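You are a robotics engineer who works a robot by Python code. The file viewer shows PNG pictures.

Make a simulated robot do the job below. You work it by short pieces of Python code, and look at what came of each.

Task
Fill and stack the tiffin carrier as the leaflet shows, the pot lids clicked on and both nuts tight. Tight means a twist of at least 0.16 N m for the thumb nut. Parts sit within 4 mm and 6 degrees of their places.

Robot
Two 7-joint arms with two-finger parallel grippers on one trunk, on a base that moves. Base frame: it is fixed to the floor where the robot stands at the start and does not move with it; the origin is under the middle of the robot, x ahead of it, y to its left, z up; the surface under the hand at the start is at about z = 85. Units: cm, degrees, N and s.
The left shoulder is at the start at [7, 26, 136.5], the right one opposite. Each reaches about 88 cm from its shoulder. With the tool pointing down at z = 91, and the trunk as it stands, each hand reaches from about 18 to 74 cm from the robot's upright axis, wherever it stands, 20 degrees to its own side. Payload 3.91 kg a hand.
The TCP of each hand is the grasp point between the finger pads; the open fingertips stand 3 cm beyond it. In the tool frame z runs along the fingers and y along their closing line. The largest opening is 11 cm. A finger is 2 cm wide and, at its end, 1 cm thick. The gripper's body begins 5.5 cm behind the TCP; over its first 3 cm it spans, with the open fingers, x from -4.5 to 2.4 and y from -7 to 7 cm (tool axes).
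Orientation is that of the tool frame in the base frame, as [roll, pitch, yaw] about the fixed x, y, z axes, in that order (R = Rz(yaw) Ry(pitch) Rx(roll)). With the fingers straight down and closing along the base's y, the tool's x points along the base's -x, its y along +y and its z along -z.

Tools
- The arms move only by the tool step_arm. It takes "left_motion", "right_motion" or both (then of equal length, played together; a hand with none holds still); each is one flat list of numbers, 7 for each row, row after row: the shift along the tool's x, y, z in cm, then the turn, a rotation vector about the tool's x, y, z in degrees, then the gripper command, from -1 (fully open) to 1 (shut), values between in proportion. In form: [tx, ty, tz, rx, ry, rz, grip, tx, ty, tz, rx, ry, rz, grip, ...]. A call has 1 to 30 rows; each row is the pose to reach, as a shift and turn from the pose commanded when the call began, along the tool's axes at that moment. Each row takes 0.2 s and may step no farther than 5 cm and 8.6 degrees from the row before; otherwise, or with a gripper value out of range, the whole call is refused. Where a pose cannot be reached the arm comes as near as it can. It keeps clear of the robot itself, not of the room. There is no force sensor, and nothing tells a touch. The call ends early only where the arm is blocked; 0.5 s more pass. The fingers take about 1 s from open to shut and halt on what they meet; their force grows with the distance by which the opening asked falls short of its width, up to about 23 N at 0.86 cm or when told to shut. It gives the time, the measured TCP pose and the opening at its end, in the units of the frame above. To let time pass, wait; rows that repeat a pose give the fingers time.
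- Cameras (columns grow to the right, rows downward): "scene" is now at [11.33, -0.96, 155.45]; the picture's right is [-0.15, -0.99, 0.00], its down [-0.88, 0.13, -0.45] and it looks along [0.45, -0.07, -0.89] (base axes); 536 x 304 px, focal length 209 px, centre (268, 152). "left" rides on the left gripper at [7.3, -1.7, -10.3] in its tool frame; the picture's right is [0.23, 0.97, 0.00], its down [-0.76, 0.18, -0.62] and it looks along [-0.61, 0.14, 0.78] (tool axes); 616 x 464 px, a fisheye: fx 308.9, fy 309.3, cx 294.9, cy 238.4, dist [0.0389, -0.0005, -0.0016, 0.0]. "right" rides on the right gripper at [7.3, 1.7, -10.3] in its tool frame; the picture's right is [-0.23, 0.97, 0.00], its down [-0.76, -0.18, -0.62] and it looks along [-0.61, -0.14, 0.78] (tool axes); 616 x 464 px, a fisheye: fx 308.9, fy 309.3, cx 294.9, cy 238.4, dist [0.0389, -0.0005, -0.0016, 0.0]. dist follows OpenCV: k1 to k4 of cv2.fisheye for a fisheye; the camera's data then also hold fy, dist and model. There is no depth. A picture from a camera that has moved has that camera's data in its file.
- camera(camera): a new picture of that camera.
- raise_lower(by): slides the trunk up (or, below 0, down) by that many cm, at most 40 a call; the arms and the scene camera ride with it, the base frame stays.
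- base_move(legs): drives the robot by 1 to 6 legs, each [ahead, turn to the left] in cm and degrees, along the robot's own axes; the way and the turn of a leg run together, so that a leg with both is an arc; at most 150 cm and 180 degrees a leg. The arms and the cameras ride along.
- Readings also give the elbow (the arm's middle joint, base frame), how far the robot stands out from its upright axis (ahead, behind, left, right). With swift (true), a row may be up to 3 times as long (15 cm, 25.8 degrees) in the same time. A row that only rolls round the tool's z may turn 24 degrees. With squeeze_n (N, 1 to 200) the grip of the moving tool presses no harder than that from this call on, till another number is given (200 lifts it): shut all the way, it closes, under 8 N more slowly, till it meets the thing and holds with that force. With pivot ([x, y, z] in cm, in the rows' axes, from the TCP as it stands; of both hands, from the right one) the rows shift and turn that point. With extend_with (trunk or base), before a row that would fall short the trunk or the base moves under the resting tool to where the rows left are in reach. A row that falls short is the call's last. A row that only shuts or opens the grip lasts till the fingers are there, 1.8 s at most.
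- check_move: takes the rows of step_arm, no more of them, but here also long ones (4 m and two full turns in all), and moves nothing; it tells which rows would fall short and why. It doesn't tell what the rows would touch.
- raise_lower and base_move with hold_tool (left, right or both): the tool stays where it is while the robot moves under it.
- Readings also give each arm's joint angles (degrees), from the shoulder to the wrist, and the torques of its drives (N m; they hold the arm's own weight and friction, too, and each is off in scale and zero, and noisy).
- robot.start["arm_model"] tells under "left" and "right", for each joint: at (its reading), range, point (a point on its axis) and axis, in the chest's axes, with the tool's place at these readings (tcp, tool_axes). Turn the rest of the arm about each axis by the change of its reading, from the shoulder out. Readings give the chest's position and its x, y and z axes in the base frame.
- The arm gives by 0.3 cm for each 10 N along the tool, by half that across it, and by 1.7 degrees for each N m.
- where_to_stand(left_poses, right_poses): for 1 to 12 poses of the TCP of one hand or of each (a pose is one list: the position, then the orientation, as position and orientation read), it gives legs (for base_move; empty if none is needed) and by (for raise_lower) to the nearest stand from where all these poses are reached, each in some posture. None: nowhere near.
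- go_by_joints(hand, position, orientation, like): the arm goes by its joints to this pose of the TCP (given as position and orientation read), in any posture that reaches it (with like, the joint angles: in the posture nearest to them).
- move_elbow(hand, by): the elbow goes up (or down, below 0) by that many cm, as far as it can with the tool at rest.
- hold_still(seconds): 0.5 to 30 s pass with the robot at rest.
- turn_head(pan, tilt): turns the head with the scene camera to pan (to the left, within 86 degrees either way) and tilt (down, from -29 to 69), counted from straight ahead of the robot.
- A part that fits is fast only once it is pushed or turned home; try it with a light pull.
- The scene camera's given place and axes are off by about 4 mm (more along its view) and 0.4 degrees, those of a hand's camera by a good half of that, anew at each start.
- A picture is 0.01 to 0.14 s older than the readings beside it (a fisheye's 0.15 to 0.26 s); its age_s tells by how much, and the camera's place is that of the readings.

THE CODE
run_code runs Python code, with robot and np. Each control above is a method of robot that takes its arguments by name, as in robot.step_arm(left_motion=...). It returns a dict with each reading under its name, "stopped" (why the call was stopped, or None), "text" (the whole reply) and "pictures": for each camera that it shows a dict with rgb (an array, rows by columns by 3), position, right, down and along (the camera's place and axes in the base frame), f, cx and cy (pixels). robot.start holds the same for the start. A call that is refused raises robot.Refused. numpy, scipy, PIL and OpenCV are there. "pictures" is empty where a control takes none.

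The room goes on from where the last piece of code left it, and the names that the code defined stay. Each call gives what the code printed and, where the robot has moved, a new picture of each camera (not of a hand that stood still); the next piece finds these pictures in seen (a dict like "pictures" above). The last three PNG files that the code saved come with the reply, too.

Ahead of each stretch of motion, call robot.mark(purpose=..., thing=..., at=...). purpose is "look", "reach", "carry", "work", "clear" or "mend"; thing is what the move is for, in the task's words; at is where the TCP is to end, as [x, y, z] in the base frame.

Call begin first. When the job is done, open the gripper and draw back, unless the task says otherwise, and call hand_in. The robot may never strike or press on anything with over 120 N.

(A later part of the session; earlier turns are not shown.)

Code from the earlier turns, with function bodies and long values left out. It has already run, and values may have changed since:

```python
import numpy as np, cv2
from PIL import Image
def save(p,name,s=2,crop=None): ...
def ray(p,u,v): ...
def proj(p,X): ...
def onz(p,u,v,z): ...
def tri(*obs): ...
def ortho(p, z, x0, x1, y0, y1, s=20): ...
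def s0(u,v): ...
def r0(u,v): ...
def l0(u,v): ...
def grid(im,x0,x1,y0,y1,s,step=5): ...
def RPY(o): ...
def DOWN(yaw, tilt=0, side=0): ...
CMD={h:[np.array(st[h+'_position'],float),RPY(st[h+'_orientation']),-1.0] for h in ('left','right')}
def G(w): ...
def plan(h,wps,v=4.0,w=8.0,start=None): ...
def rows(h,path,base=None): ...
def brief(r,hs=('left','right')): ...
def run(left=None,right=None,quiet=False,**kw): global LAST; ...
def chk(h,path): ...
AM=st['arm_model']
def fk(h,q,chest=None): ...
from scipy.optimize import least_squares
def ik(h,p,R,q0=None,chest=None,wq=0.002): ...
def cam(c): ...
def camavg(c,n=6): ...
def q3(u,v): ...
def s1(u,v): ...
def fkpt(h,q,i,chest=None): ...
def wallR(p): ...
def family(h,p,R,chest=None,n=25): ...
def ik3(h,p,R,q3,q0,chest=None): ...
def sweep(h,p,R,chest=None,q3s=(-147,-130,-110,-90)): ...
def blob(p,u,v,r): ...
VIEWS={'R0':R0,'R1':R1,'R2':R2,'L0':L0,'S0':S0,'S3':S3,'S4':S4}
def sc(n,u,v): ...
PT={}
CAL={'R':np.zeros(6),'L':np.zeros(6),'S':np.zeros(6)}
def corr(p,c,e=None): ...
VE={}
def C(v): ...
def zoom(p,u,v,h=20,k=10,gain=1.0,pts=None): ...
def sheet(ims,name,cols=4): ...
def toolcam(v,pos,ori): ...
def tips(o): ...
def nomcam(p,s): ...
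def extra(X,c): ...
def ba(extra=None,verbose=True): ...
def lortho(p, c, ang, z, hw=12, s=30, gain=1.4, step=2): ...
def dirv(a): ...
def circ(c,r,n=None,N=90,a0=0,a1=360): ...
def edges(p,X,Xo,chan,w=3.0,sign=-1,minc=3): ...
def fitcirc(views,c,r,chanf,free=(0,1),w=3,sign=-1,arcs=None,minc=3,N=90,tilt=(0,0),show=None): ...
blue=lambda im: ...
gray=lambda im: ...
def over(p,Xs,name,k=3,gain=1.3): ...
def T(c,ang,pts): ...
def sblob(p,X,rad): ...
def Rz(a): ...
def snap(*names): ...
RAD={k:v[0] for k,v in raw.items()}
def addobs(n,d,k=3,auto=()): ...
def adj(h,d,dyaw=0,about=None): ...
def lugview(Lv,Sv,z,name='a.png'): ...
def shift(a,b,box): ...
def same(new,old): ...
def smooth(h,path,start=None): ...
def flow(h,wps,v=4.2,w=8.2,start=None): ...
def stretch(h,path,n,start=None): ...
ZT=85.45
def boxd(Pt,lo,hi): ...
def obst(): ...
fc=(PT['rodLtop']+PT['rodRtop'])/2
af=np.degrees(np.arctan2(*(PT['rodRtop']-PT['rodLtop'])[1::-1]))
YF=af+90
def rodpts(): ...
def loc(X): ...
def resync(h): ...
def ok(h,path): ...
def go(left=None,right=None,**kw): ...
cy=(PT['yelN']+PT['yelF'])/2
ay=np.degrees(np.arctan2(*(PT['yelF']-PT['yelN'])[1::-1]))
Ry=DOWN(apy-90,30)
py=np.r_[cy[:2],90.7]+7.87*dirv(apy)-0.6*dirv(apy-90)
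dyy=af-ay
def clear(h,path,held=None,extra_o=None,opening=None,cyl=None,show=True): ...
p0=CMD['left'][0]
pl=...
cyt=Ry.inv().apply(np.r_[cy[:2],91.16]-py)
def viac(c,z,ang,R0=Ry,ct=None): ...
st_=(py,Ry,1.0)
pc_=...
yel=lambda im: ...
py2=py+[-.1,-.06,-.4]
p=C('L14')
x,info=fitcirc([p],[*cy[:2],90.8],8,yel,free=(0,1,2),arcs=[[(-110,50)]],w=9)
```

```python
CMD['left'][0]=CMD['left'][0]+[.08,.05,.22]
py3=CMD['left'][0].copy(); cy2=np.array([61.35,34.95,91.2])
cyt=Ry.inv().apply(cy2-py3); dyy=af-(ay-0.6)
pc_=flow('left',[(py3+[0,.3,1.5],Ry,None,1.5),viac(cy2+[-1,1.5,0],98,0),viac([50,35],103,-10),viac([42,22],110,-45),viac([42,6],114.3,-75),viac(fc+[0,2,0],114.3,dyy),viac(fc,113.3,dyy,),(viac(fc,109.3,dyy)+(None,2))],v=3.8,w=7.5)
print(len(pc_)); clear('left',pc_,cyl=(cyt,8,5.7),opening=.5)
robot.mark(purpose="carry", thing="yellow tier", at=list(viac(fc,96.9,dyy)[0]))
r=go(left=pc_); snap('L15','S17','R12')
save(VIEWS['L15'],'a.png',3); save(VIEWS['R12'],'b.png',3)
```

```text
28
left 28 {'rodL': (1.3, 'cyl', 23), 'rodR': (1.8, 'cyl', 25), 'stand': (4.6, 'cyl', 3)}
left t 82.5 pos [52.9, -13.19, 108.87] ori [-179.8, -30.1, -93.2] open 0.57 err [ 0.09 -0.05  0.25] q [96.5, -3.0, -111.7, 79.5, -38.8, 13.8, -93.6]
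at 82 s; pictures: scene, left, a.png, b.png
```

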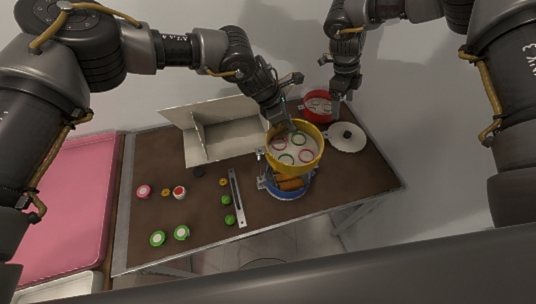

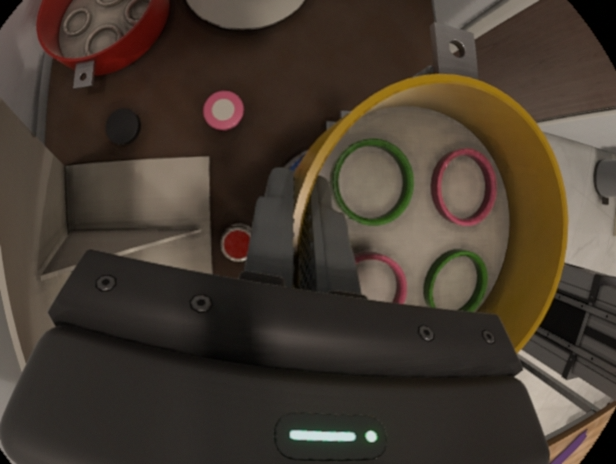

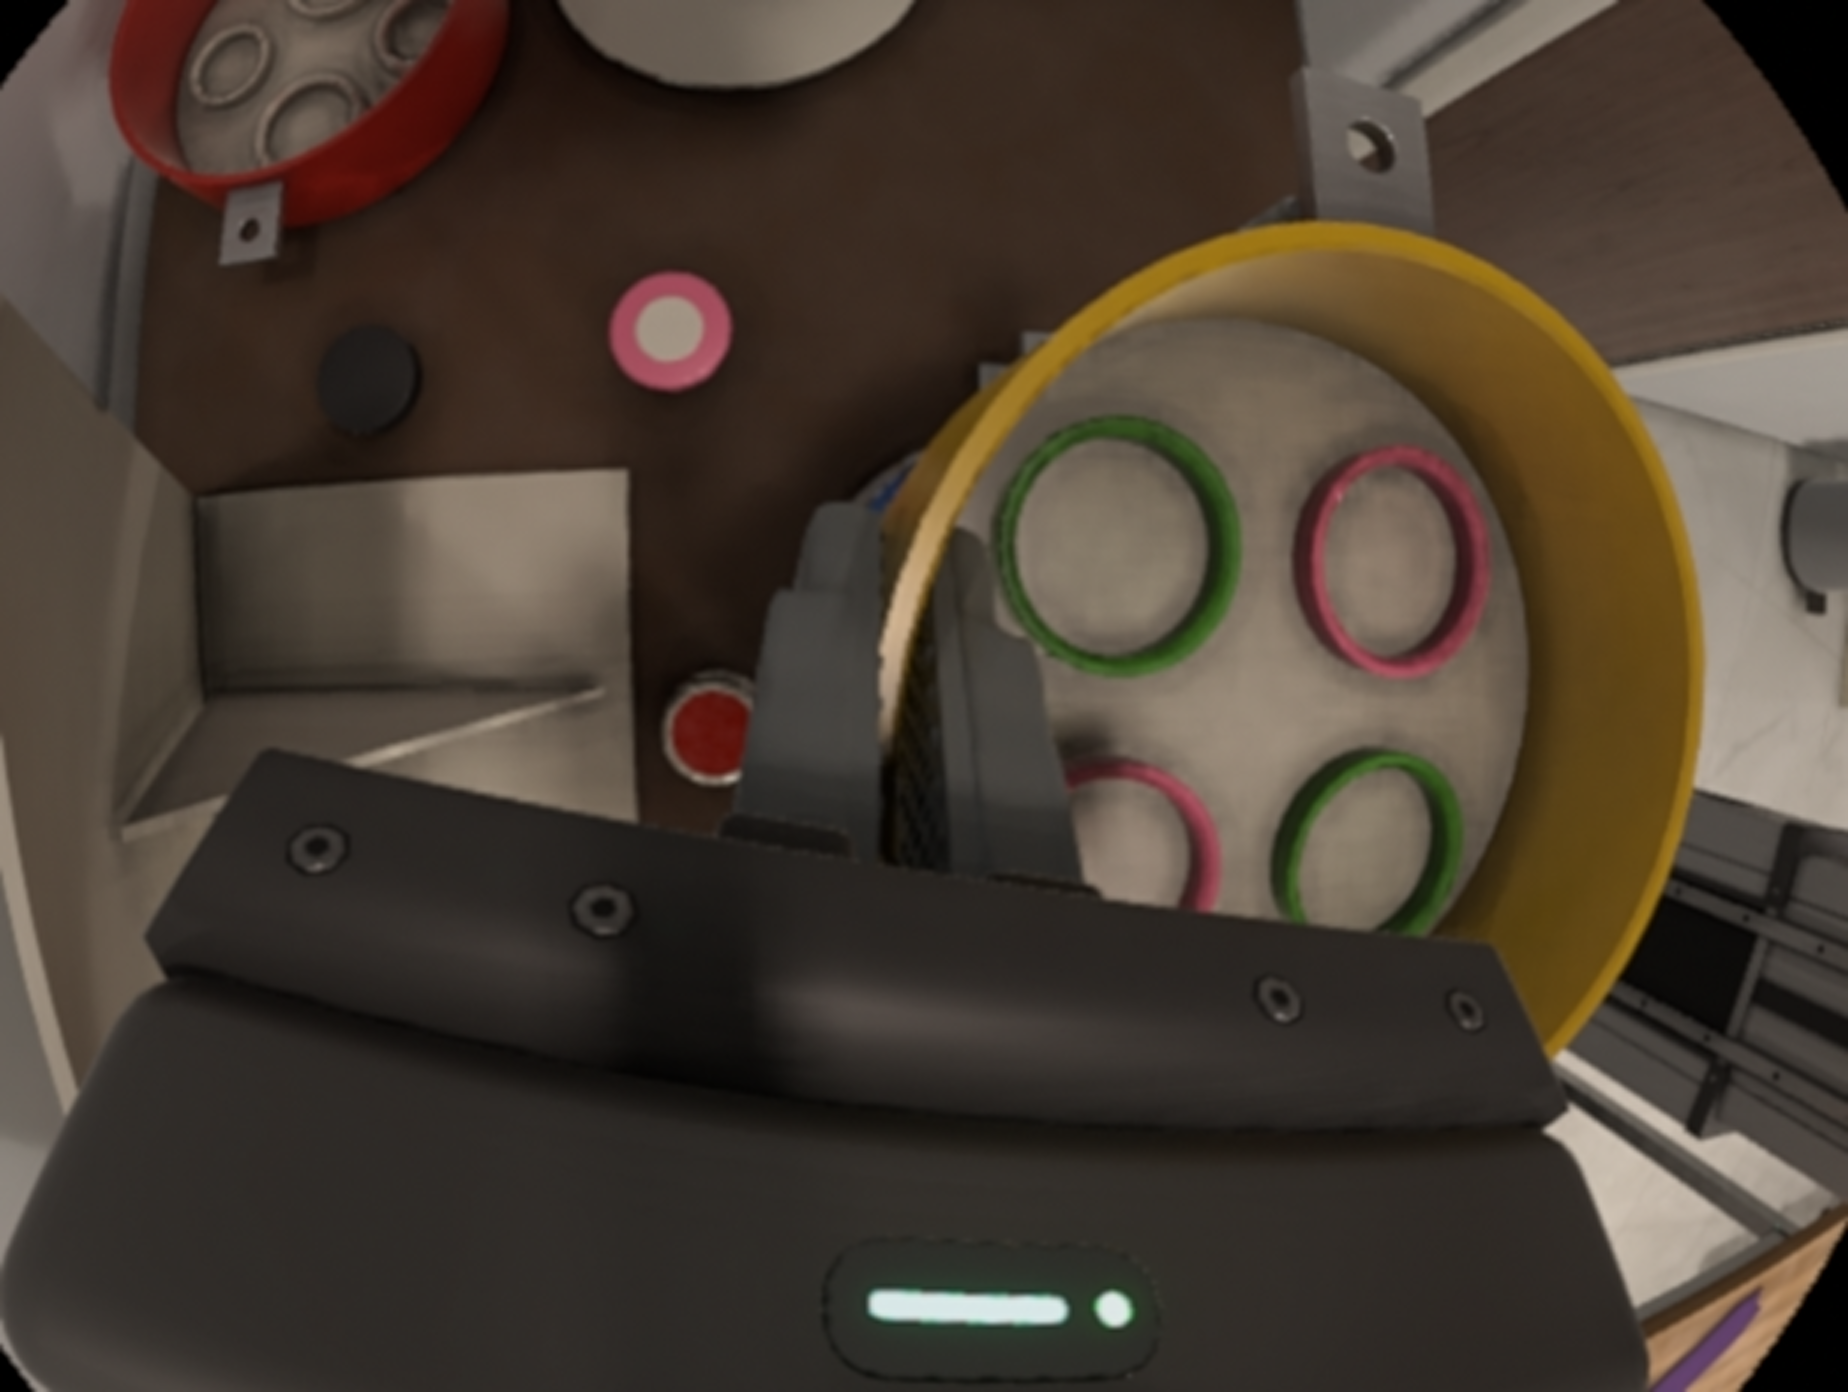

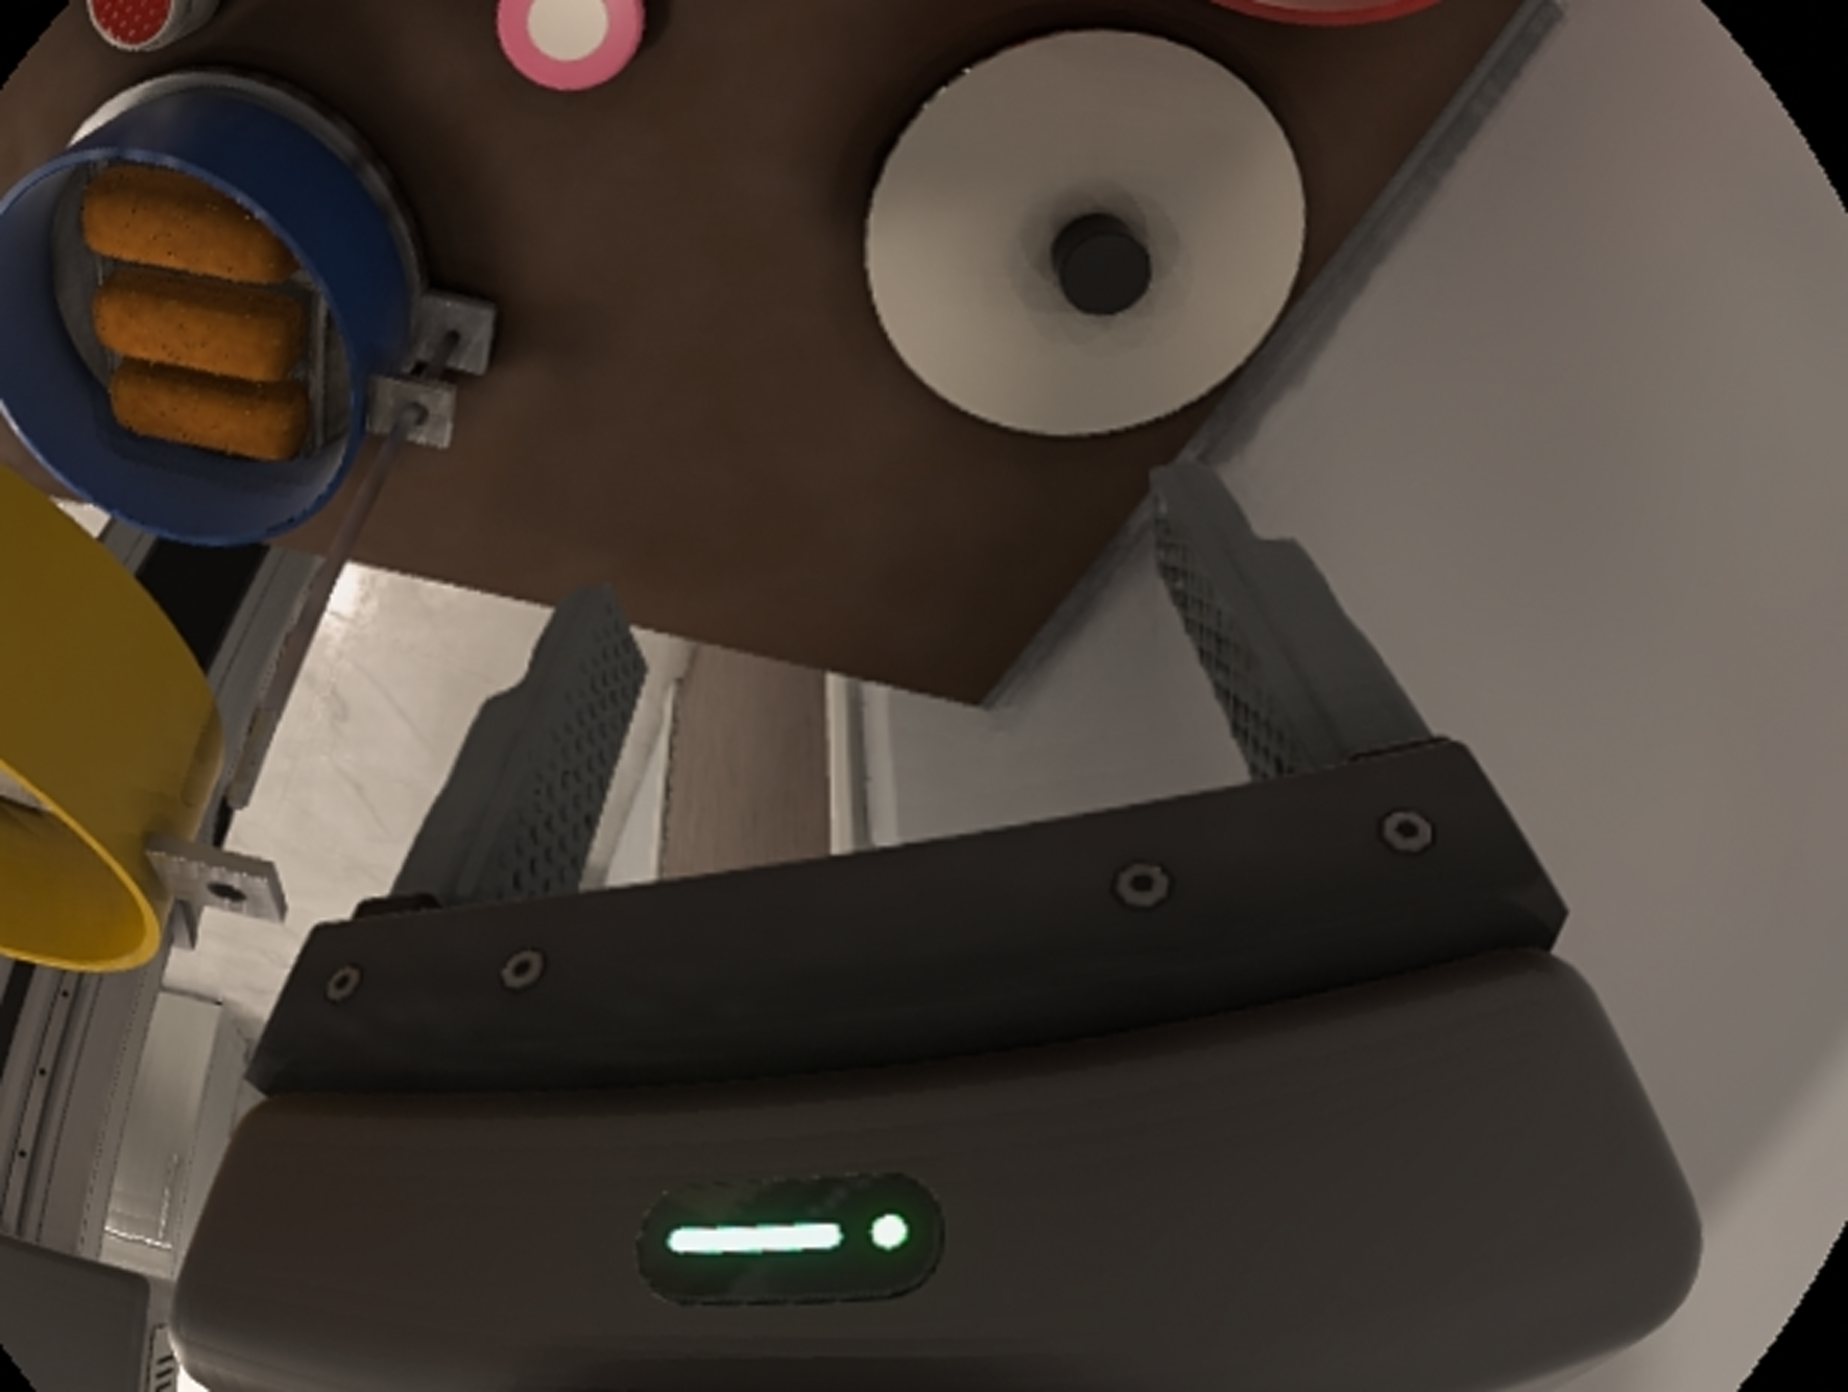

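```python
def reg(n,d={},k=3,auto=(),sv=np.array([.15,.15,.15,.25,.25,.25])):
    p=VIEWS[n]; VE[n]=np.zeros(6); ob=[(PT[nm],(uv[0]+.5)/k-.5,(uv[1]+.5)/k-.5,.4) for nm,uv in d.items()]
    pc=C(n)
    for nm in auto:
        u0,v0=proj(pc,PT[nm]); rr=RAD[nm]*p['f']/np.linalg.norm(PT[nm]-pc['position']); u,v=blob(p,u0,v0,rr)
        if np.hypot(u-u0,v-v0)<max(2,rr*.7): ob.append((PT[nm],u,v,.25))
    def f(e):
        q=corr(p,CAL[n[0]],e); return np.concatenate([(proj(q,X)-(u,v))/s for X,u,v,s in ob]+[e/sv])
    s=least_squares(f,np.zeros(6),loss='soft_l1',f_scale=2); VE[n]=s.x
    print(n,s.x.round(2),'res',[round(float(np.linalg.norm(s.fun[2*i:2*i+2])*o[3]),1) for i,o in enumerate(ob)])
reg('R12',dict(rodRtop=(236,803),rodRfoot=(453,337),pinkR=(568,22),knob=(1104,272)))
reg('L15',dict(redL=(249,231),pinkR=(670,328),standFR=(628,469),potR=(712,733)))
reg('S17',auto=['nutA','nutB','green1','green2','potL','pinkL','barnear','barfar'])
z=108.6
ims=[]
for v,h,k,nm in[('R12',25,10,'rodRtop'),('L15',25,10,'rodRtop'),('S17',10,25,'rodLtop'),('S17',10,25,'rodRtop')]:
    p=C(v); X=np.r_[PT[nm][:2],z]; ims.append(zoom(VIEWS[v],*proj(p,X),h=h,k=k,gain=1.6,pts=proj(p,np.vstack([circ(X,.43,N=12),X,PT[nm]]))))
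sheet(ims,'a.png',4)
```

```text
R12 [ 0.12  0.05  0.06  0.14 -0.02  0.06] res [0.2, 0.1, 0.3, 0.3]
L15 [ 0.01 -0.21 -0.28  0.51 -0.31  0.11] res [0.5, 0.3, 0.5, 0.7]
S17 [ 0.    0.01  0.06 -0.05  0.02  0.03] res [0.2, 0.1, 0.0, 0.2, 1.0, 0.2, 0.0, 0.2]
at 82 s; pictures: a.png
```

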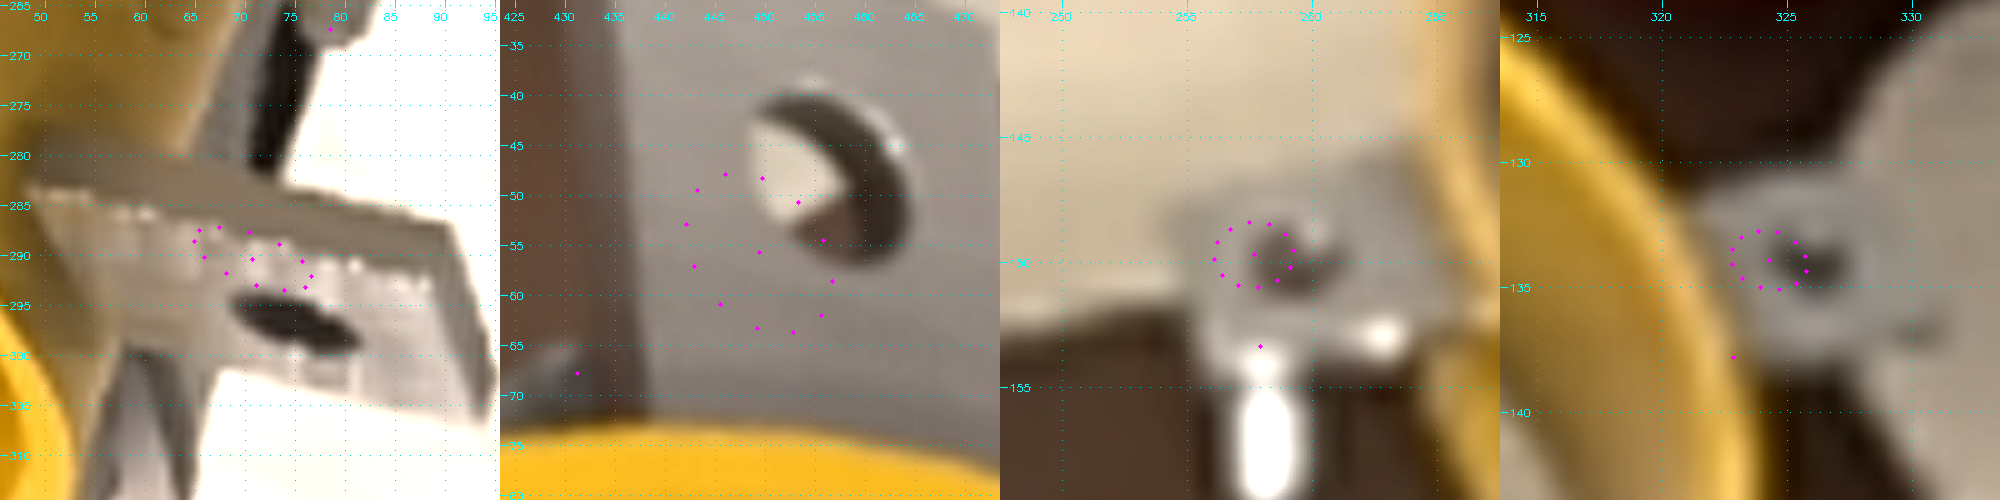

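```python
a=(C('R12'),74.8,297.4);b=(C('L15'),456.6,48.2);c=(C('S17'),325.8,134.0)
for o in[(a,b,c),(a,c),(a,b),(b,c)]:
    X,e=tri(*o); print(X,e,(X-PT['rodRtop']).round(2))
X=tri(a,b,c)[0]
print((onz(C('S17'),259.5,149.7,X[2])-PT['rodLtop']).round(2))
p=C('L15'); x,info=fitcirc([p],[45.2,-13.3,109.6],8,yel,free=(0,1,2),arcs=[[(-200,-45)]],w=9); print(x,info)
Image.fromarray(lortho(p,fc,af,X[2],hw=13,s=40,step=1,gain=1.5)).save('a.png')
```

```text
[ 46.43 -23.   108.87] [0.03, 0.05, 0.06] [-0.26 -0.37  2.1 ]
[ 46.39 -22.97 108.87] [0.03, 0.03] [-0.3  -0.34  2.1 ]
[ 46.48 -23.01 108.92] [0.0, 0.0] [-0.21 -0.38  2.15]
[ 46.44 -23.01 108.84] [0.05, 0.05] [-0.25 -0.38  2.07]
[-0.26 -0.48  2.09]
[ 45.053 -13.473 109.398   8.      0.      0.   ] (90, 0.19, 0.93)
at 82 s; pictures: a.png
```

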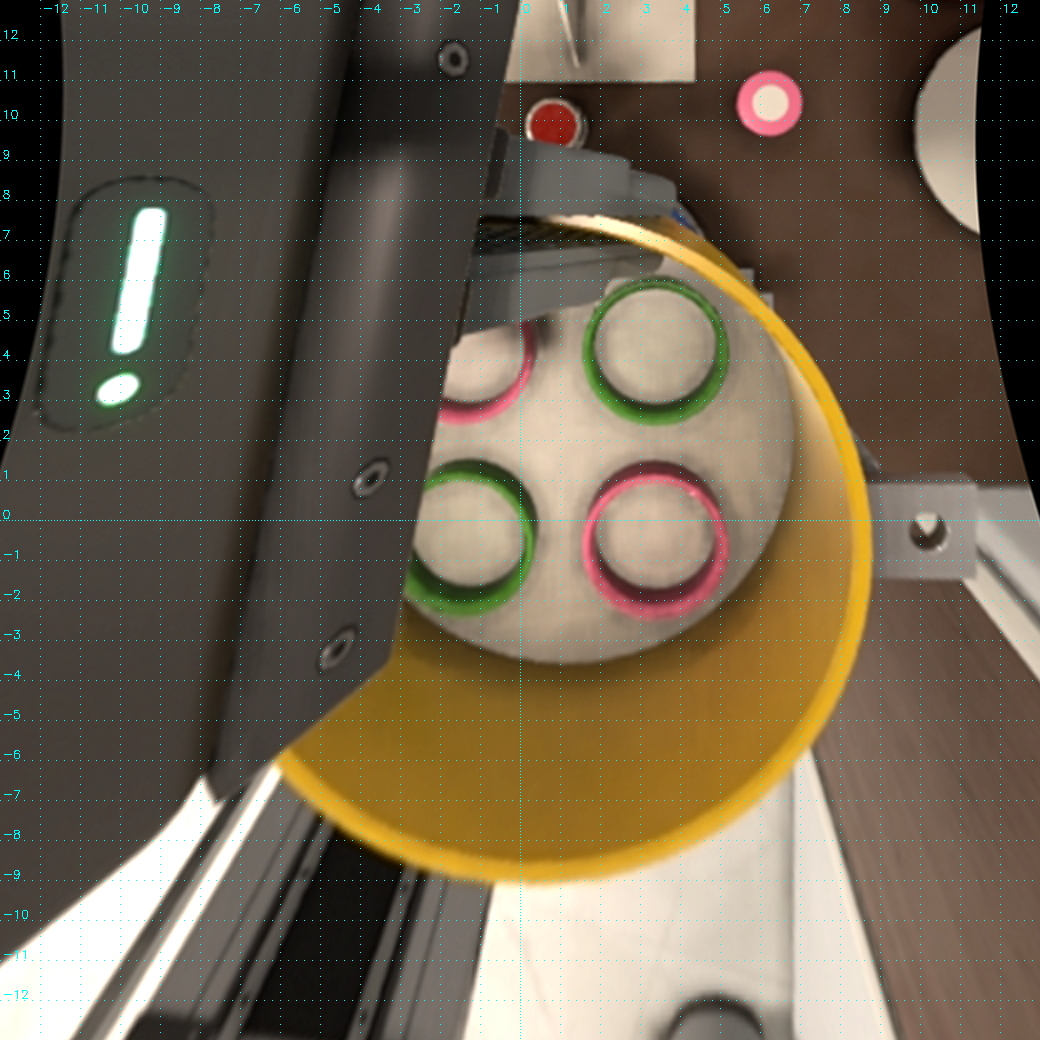

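```python
p1,R1_=adj('left',[.26,.42,-1.15])
go(left=plan('left',[(p1,R1_)],v=.7))
snap('L16','S18','R13'); same('R13','R12'); print(shift('R12','R13',(180,10,440,150)))
reg('L16',dict(redL=(249,231),pinkR=(670,328)),sv=np.full(6,1e-3))
reg('S18',auto=['nutA','nutB','green1','green2','pinkL','barnear','barfar'])
def lugs(specs,z,name='a.png'):
    ims=[]
    for v,h,k,nm in specs:
        p=C(v); X=np.r_[PT[nm][:2],z]; ims.append(zoom(VIEWS[v],*proj(p,X),h=h,k=k,gain=1.6,pts=proj(p,np.vstack([circ(X,.43,N=12),X,PT[nm]]))))
    sheet(ims,name,len(ims))
lugs([('R13',25,10,'rodRtop'),('S18',10,25,'rodLtop'),('S18',10,25,'rodRtop')],107.72)
```

```text
left t 83.4 pos [53.14, -12.71, 107.47] ori [-179.8, -30.1, -93.3] open 0.57 err [0.07 0.01 0.  ] q [95.3, -2.9, -112.6, 78.7, -38.1, 13.5, -94.6]
(array([0.1 , 0.09], dtype=float32), 1.0)
L16 [-0. -0. -0.  0. -0.  0.] res [15.5, 13.1]
S18 [ 0.01  0.   -0.02 -0.02  0.03  0.03] res [0.2, 0.0, 0.1, 0.1, 0.1, 0.1, 0.3]
at 83 s; pictures: scene, left, a.png
```

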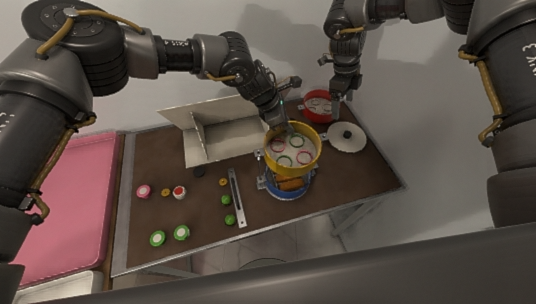

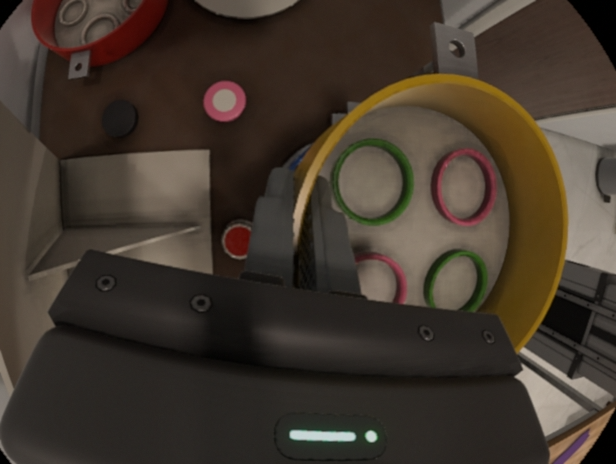

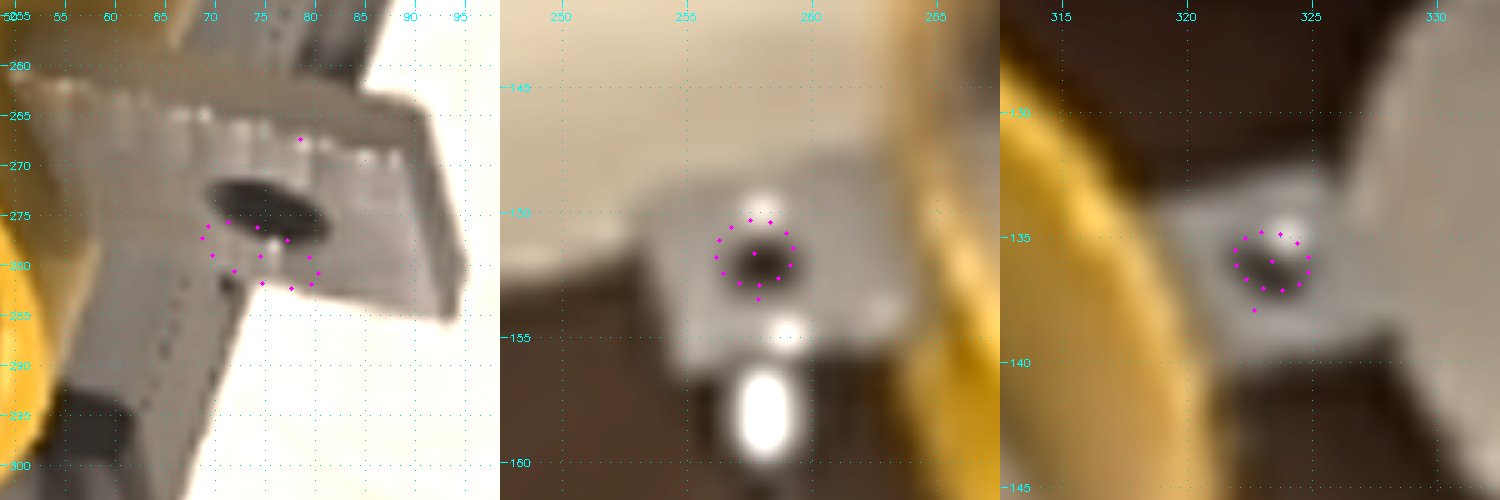

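```python
X,e=tri((C('R13'),75.0,275.3),(C('S18'),323.45,136.05)); print(X,e,(X-PT['rodRtop']).round(2))
print((onz(C('S18'),258.0,151.5,X[2])-PT['rodLtop']).round(2), (onz(C('S18'),258.05,158,105.2)-PT['rodLtop']).round(2))
```

```text
[ 46.8  -22.67 107.51] [0.07, 0.07] [ 0.11 -0.04  0.74]
[ 0.16 -0.1   0.73] [-0.51  0.05 -1.58]
at 83 s; pictures: none, as the robot has not moved
```

```python
p1,R1_=adj('left',[-.11,.04,-.15])
go(left=plan('left',[(p1,R1_),(p1+[0,0,-2.3],R1_)],v=.7))
snap('L17','S19','R14'); same('R14','R12'); same('S19','S18')
lugs([('R14',25,10,'rodRtop'),('S19',10,25,'rodLtop'),('S19',10,25,'rodRtop')],105.1)
print(shift('L16','L17',(340,110,540,290)))
```

```text
left t 85.2 pos [53.13, -12.79, 105.0] ori [-179.8, -30.1, -93.3] open 0.57 err [ 0.17 -0.11 -0.02] q [92.8, -3.3, -113.8, 77.4, -36.9, 12.3, -96.1]
(array([ 0.  , -0.11], dtype=float32), 0.996)
at 85 s; pictures: scene, left, a.png
```

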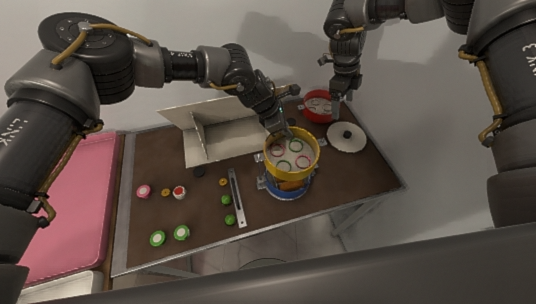

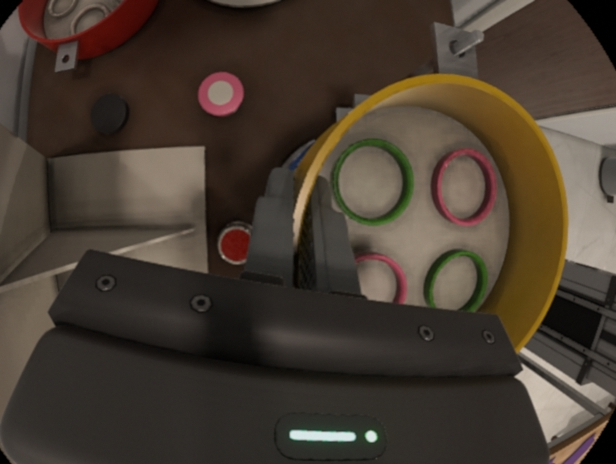

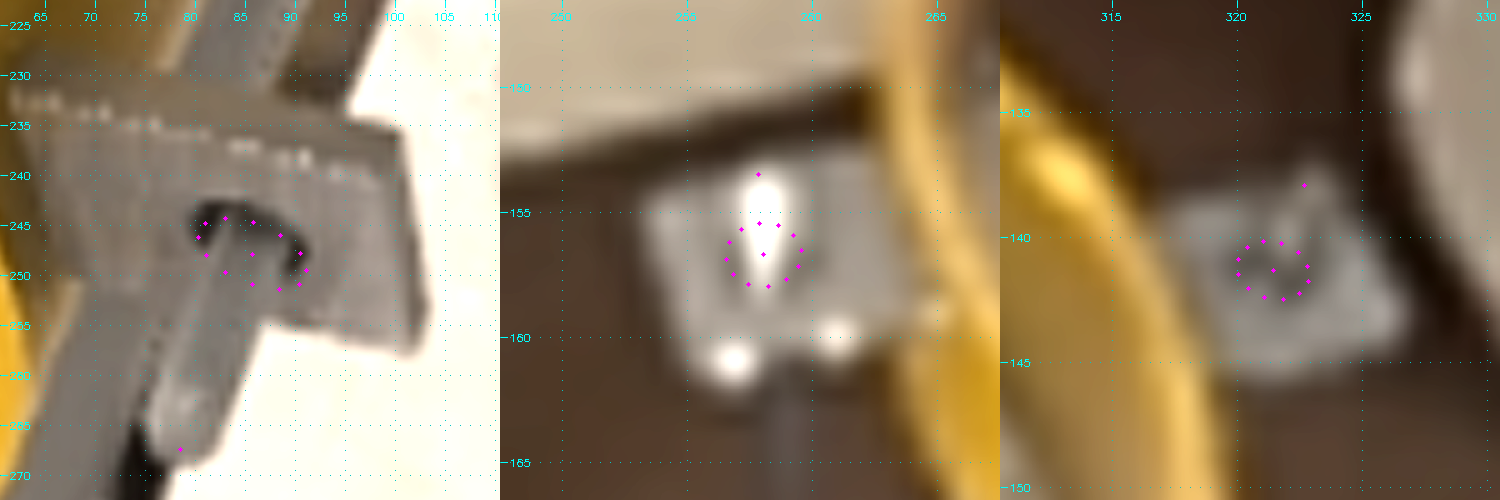

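```python
def zonrod(p,u,v,nm):
    o,d=ray(p,u,v); t=((PT[nm]-o)[:2]@d[:2])/(d[:2]@d[:2]); X=o+t*d; return X.round(2),(X-PT[nm])[:2].round(2)
print('blue lug',zonrod(C('R12'),*q3(413,412),'rodRtop'))
p1=CMD['left'][0].copy()
r=go(left=plan('left',[([p1[0],p1[1],97.4],None,None,1.6),([p1[0],p1[1],96.2],None,None,.4)]))
snap('L18','S20','R15'); same('R15','R12'); same('S20','S18')
print(shift('L17','L18',(340,110,540,290)))
save(np.clip(VIEWS['R15']['rgb']*1.6,0,255).astype(np.uint8),'a.png',6,(0,0,220,290))
lugs([('R15',25,10,'rodRtop'),('S20',10,25,'rodLtop'),('S20',10,25,'rodRtop')],96.2,'b.png')
```

```text
blue lug (array([ 46.68, -22.7 ,  91.29]), array([-0.01, -0.07]))
left t 87.2 pos [53.01, -12.93, 96.36] ori [179.8, -29.9, -93.2] open 0.57 err [ 0.05 -0.25  0.16] q [83.5, -6.2, -118.6, 68.4, -32.4, 11.4, -102.1]
(array([-0.08, -0.06], dtype=float32), 0.989)
at 87 s; pictures: scene, left, a.png, b.png
```

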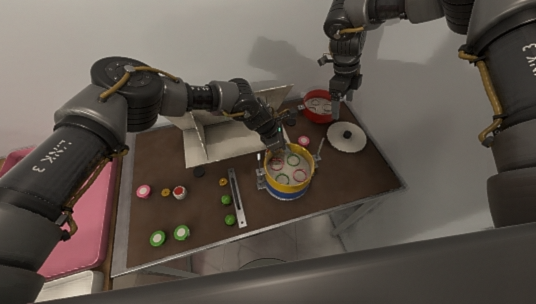

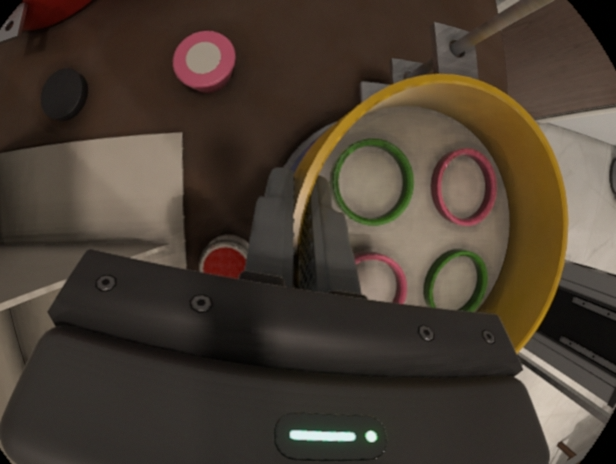

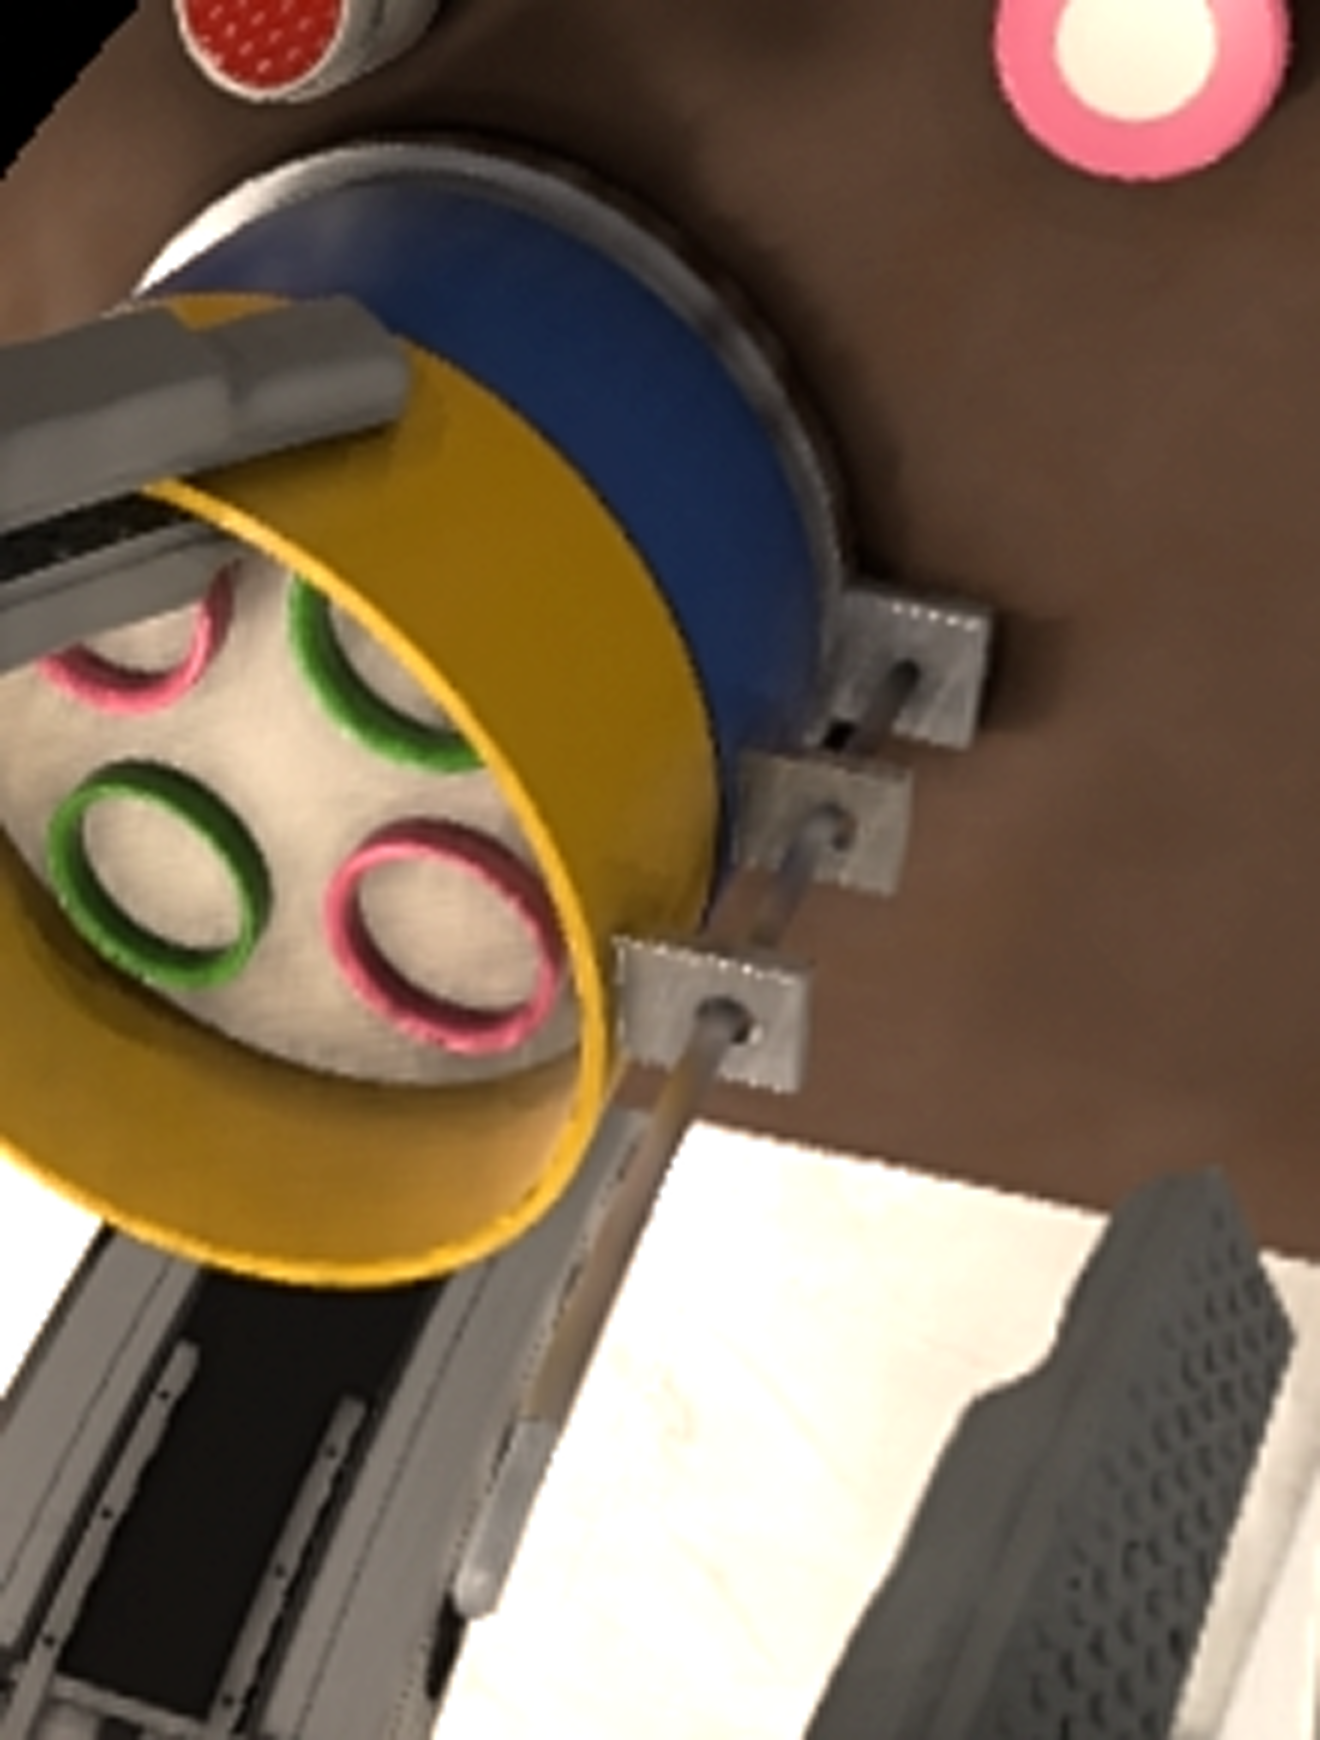

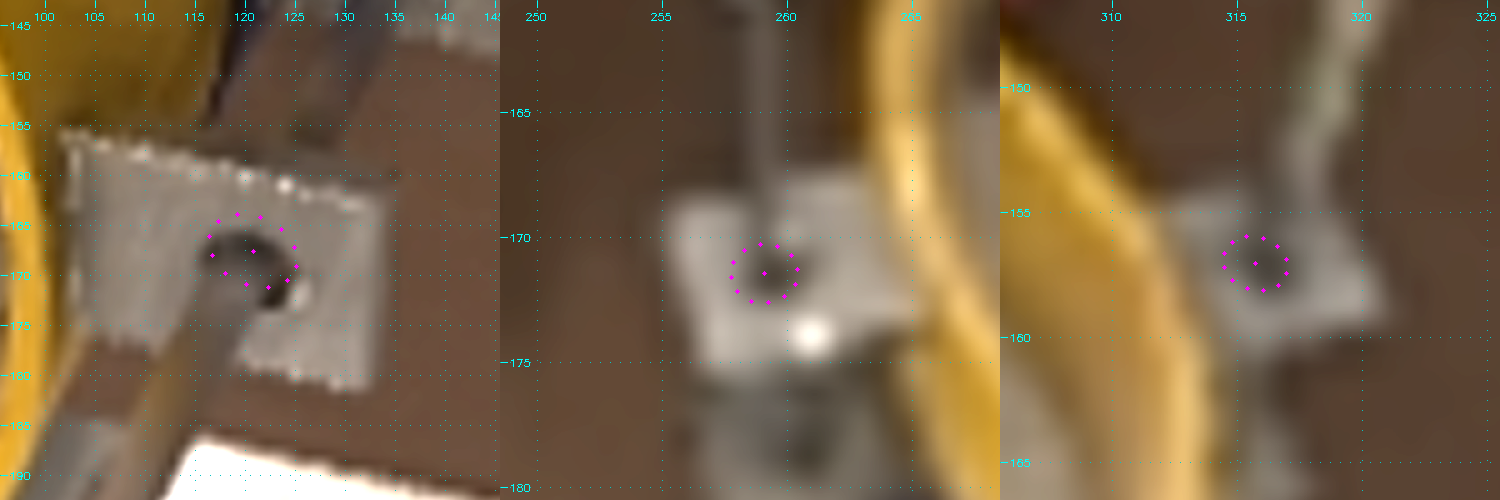

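```python
print(zonrod(C('R15'),120.3,169.5,'rodRtop'))
def W(a,b,z): return np.r_[fc[:2],z]+a*dirv(af)+b*dirv(YF)
def reach(h,p,R,m=2):
    rg=np.array(AM[h]['range'],float); best=None
    for q3 in(-140,-125,-110,-95):
        y=R.as_euler('xyz',degrees=True)[2]
        q,_=ik3(h,np.array(p,float),R,q3,[85,5,q3,80,-65,0,(y if h=='left' else -y)])
        q[6]=(q[6]+180)%360-180
        a,B=fk(h,q)
        if np.linalg.norm(a-p)>.05: continue
        mg=min((q-rg[:,0]).min(),(rg[:,1]-q).min())
        if best is None or mg>best[0]: best=(round(mg,1),q.round(0))
    return best
def fingpts(p,R,w):
    o=[]
    for s in(-1,1):
        for x in(-1,0,1):
            for z in(3,2,1,0,-1,-2,-3):
                for t in(0,1.0 if z>0 else 1.45): o.append([x,s*(w/2+t),z])
    return p+R.apply(o)
def search(h,a,b,ztip,zrim,w,nbrs,ztop,yaws,tilts=(0,-12,12,-22,22),top=6,rodm=1.2):
    out=[]
    for y in yaws:
        for t in tilts:
            R=DOWN(y,t); p=W(a,b,ztip+abs(np.sin(np.radians(t)))*.6)-3*R.apply([0,0,1])+R.apply([0,0,1])*[1,1,0]*1.0
            F=fingpts(p,R,w); Fi=F[F[:,2]<zrim+.3]
            wall=7.7-np.linalg.norm(Fi[:,:2]-fc[:2],axis=1).max()
            Fn=F[F[:,2]<ztop+.3]; nb=min([np.linalg.norm(Fn[:,:2]-W(c,d,0)[:2],axis=1).min()-rr for c,d,rr in nbrs]+[9])
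            if wall<.35 or nb<.35: continue
            res=clear(h,[(p+[0,0,dz],R,G(w)) for dz in(0,3,6,9)],show=False); rod=min(res['rodL'][0],res['rodR'][0],res['stand'][0]-1)
            if rod<rodm: continue
            r1=reach(h,p,R); r2=reach(h,p+[0,0,112-p[2]],R)
            if r1 and r2: out.append((round(min(wall*2,nb*2,rod,2.5)+min(r1[0],r2[0],8)/4-abs(t)/30,2),y,t,round(wall,1),round(nb,1),rod,r1[0],r2[0]))
    out.sort(reverse=True)
    for o in out[:top]: print('   score,yaw,tilt,wall,nb,rod,m_low,m_high',o)
RG={'farR':(3.1,3.1),'farL':(-3.1,3.1),'nearL':(-3.1,-3.1),'nearR':(3.1,-3.1)}
for nm,h in[('farR','left'),('farL','left'),('nearL','left'),('nearR','right')]:
    print(nm,h); search(h,*RG[nm],93.5,97.2,5.2,[(*v,2.1) for k,v in RG.items() if k!=nm],95.2,np.arange(-142,190,15))
```

```text
(array([ 46.68, -22.67,  96.44]), array([-0.01, -0.04]))
farR left
   score,yaw,tilt,wall,nb,rod,m_low,m_high (np.float64(3.2), np.int64(-37), 22, np.float64(1.0), np.float64(1.1), 2.7, np.float64(10.1), np.float64(9.2))
   score,yaw,tilt,wall,nb,rod,m_low,m_high (3.17, np.int64(143), -22, np.float64(1.0), np.float64(1.1), 1.9, np.float64(10.1), np.float64(9.3))
   score,yaw,tilt,wall,nb,rod,m_low,m_high (np.float64(2.81), np.int64(-37), 12, np.float64(1.1), np.float64(1.2), 2.3, np.float64(4.3), np.float64(4.9))
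   score,yaw,tilt,wall,nb,rod,m_low,m_high (np.float64(2.18), np.int64(143), -12, np.float64(1.1), np.float64(1.2), 1.5, np.float64(4.3), np.float64(4.9))
   score,yaw,tilt,wall,nb,rod,m_low,m_high (np.float64(2.09), np.int64(128), -22, np.float64(0.4), np.float64(0.4), 2.3, np.float64(13.1), np.float64(12.7))
   score,yaw,tilt,wall,nb,rod,m_low,m_high (np.float64(2.08), np.int64(128), -12, np.float64(0.5), np.float64(0.5), 1.6, np.float64(5.9), np.float64(6.7))
farL left
   score,yaw,tilt,wall,nb,rod,m_low,m_high (np.float64(2.95), np.int64(53), 0, np.float64(1.0), np.float64(1.4), 1.5, np.float64(5.8), np.float64(7.3))
   score,yaw,tilt,wall,nb,rod,m_low,m_high (np.float64(2.95), np.int64(-127), 0, np.float64(1.0), np.float64(1.4), 1.5, np.float64(5.8), np.float64(7.3))
   score,yaw,tilt,wall,nb,rod,m_low,m_high (np.float64(2.54), np.int64(53), -12, np.float64(0.5), np.float64(1.2), 1.2, np.float64(12.3), np.float64(14.3))
   score,yaw,tilt,wall,nb,rod,m_low,m_high (np.float64(2.54), np.int64(-127), 12, np.float64(0.5), np.float64(1.2), 1.2, np.float64(12.3), np.float64(14.3))
   score,yaw,tilt,wall,nb,rod,m_low,m_high (np.float64(1.31), np.int64(53), 12, np.float64(1.1), np.float64(1.2), 2.3, np.float64(-1.7), np.float64(-0.3))
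   score,yaw,tilt,wall,nb,rod,m_low,m_high (np.float64(0.75), np.int64(38), 12, np.float64(0.5), np.float64(0.5), 1.9, np.float64(0.6), np.float64(1.5))
nearL left
   score,yaw,tilt,wall,nb,rod,m_low,m_high (np.float64(2.88), np.int64(143), 0, np.float64(1.0), np.float64(1.4), 1.5, np.float64(5.5), np.float64(6.2))
   score,yaw,tilt,wall,nb,rod,m_low,m_high (np.float64(2.88), np.int64(-37), 0, np.float64(1.0), np.float64(1.4), 1.5, np.float64(5.5), np.float64(6.1))
   score,yaw,tilt,wall,nb,rod,m_low,m_high (np.float64(2.54), np.int64(-37), 12, np.float64(0.5), np.float64(1.2), 1.2, np.float64(10.1), np.float64(9.3))
   score,yaw,tilt,wall,nb,rod,m_low,m_high (np.float64(1.82), np.int64(143), -12, np.float64(0.5), np.float64(1.2), 1.2, np.float64(10.1), np.float64(5.1))
   score,yaw,tilt,wall,nb,rod,m_low,m_high (np.float64(1.36), np.int64(143), 12, np.float64(1.1), np.float64(1.2), 2.3, np.float64(-1.5), np.float64(0.7))
   score,yaw,tilt,wall,nb,rod,m_low,m_high (np.float64(0.81), np.int64(158), 12, np.float64(0.5), np.float64(0.5), 1.9, np.float64(0.8), np.float64(2.9))
nearR right
   score,yaw,tilt,wall,nb,rod,m_low,m_high (np.float64(3.73), np.int64(-127), 12, np.float64(1.1), np.float64(1.2), 2.3, np.float64(18.7), np.float64(22.0))
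   score,yaw,tilt,wall,nb,rod,m_low,m_high (3.5, np.int64(53), 0, np.float64(1.0), np.float64(1.4), 1.5, np.float64(22.0), np.float64(18.9))
   score,yaw,tilt,wall,nb,rod,m_low,m_high (3.5, np.int64(-127), 0, np.float64(1.0), np.float64(1.4), 1.5, np.float64(22.0), np.float64(18.8))
   score,yaw,tilt,wall,nb,rod,m_low,m_high (np.float64(3.2), np.int64(-127), 22, np.float64(1.0), np.float64(1.1), 2.7, np.float64(11.0), np.float64(14.6))
   score,yaw,tilt,wall,nb,rod,m_low,m_high (3.17, np.int64(53), -22, np.float64(1.0), np.float64(1.1), 1.9, np.float64(11.0), np.float64(14.6))
   score,yaw,tilt,wall,nb,rod,m_low,m_high (3.1, np.int64(53), -12, np.float64(1.1), np.float64(1.2), 1.5, np.float64(18.7), np.float64(22.0))
at 87 s; pictures: none, as the robot has not moved
```

```python
def tcp_for(xy,ztip,R): 
    z=R.apply([0,0,1]); return np.r_[xy[:2],ztip+np.hypot(z[0],z[1])*.6]-3*z+z*[1,1,0]*1.0
for y,t in[(0,0),(-20,0),(20,0),(53,0),(100,0),(120,0),(53,8),(20,8),(0,8)]:
    R=DOWN(y,t); p=tcp_for(PT['pinkR'],ZT+1.2,R); print(y,t,end=' '); clear('right',[(p+[0,0,d],R,G(6.5)) for d in(0,4,8,12)]); print('     ',reach('right',p,R))
```

```text
0 0 right 4 {'rodR': (5.7, 'back', 2), 'stand': (1.9, 'wrist', 3)}
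      (np.float64(22.0), array([  83.,   16., -125.,   63.,  -53.,    9.,  -37.]))
-20 0 right 4 {'rodR': (5.1, 'back', 0), 'stand': (1.7, 'body', 3)}
      (np.float64(22.0), array([  83.,   16., -125.,   63.,  -53.,    9.,  -17.]))
20 0 right 4 {'rodR': (5.1, 'back', 0), 'stand': (1.9, 'wrist', 3)}
      (np.float64(22.0), array([  83.,   16., -125.,   63.,  -53.,    9.,  -57.]))
53 0 right 4 {'stand': (0.0, 'cam', 1)}
      (np.float64(22.0), array([  83.,   16., -125.,   63.,  -53.,    9.,  -90.]))
100 0 right 4 {'stand': (1.9, 'wrist', 3), 'ribs': (5.4, 'cam', 0)}
      (np.float64(22.0), array([  83.,   16., -125.,   63.,  -53.,    9., -137.]))
120 0 right 4 {'stand': (1.9, 'body', 3)}
      (np.float64(15.1), array([  83.,   16., -125.,   63.,  -53.,    9., -157.]))
53 8 right 4 {'rodR': (5.3, 'body', 0), 'stand': (0.0, 'cam', 2)}
      (np.float64(29.6), array([  77.,   24., -110.,   69.,  -54.,   -1.,  -97.]))
20 8 right 4 {'rodR': (3.2, 'back', 1), 'stand': (2.5, 'cam', 2)}
      (np.float64(28.5), array([  77.,   24., -110.,   72.,  -55.,   -7.,  -62.]))
0 8 right 4 {'rodR': (3.5, 'back', 0), 'stand': (3.3, 'wrist', 3)}
      (np.float64(26.4), array([  77.,   23., -110.,   72.,  -58.,  -10.,  -40.]))
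at 87 s; pictures: none, as the robot has not moved
```

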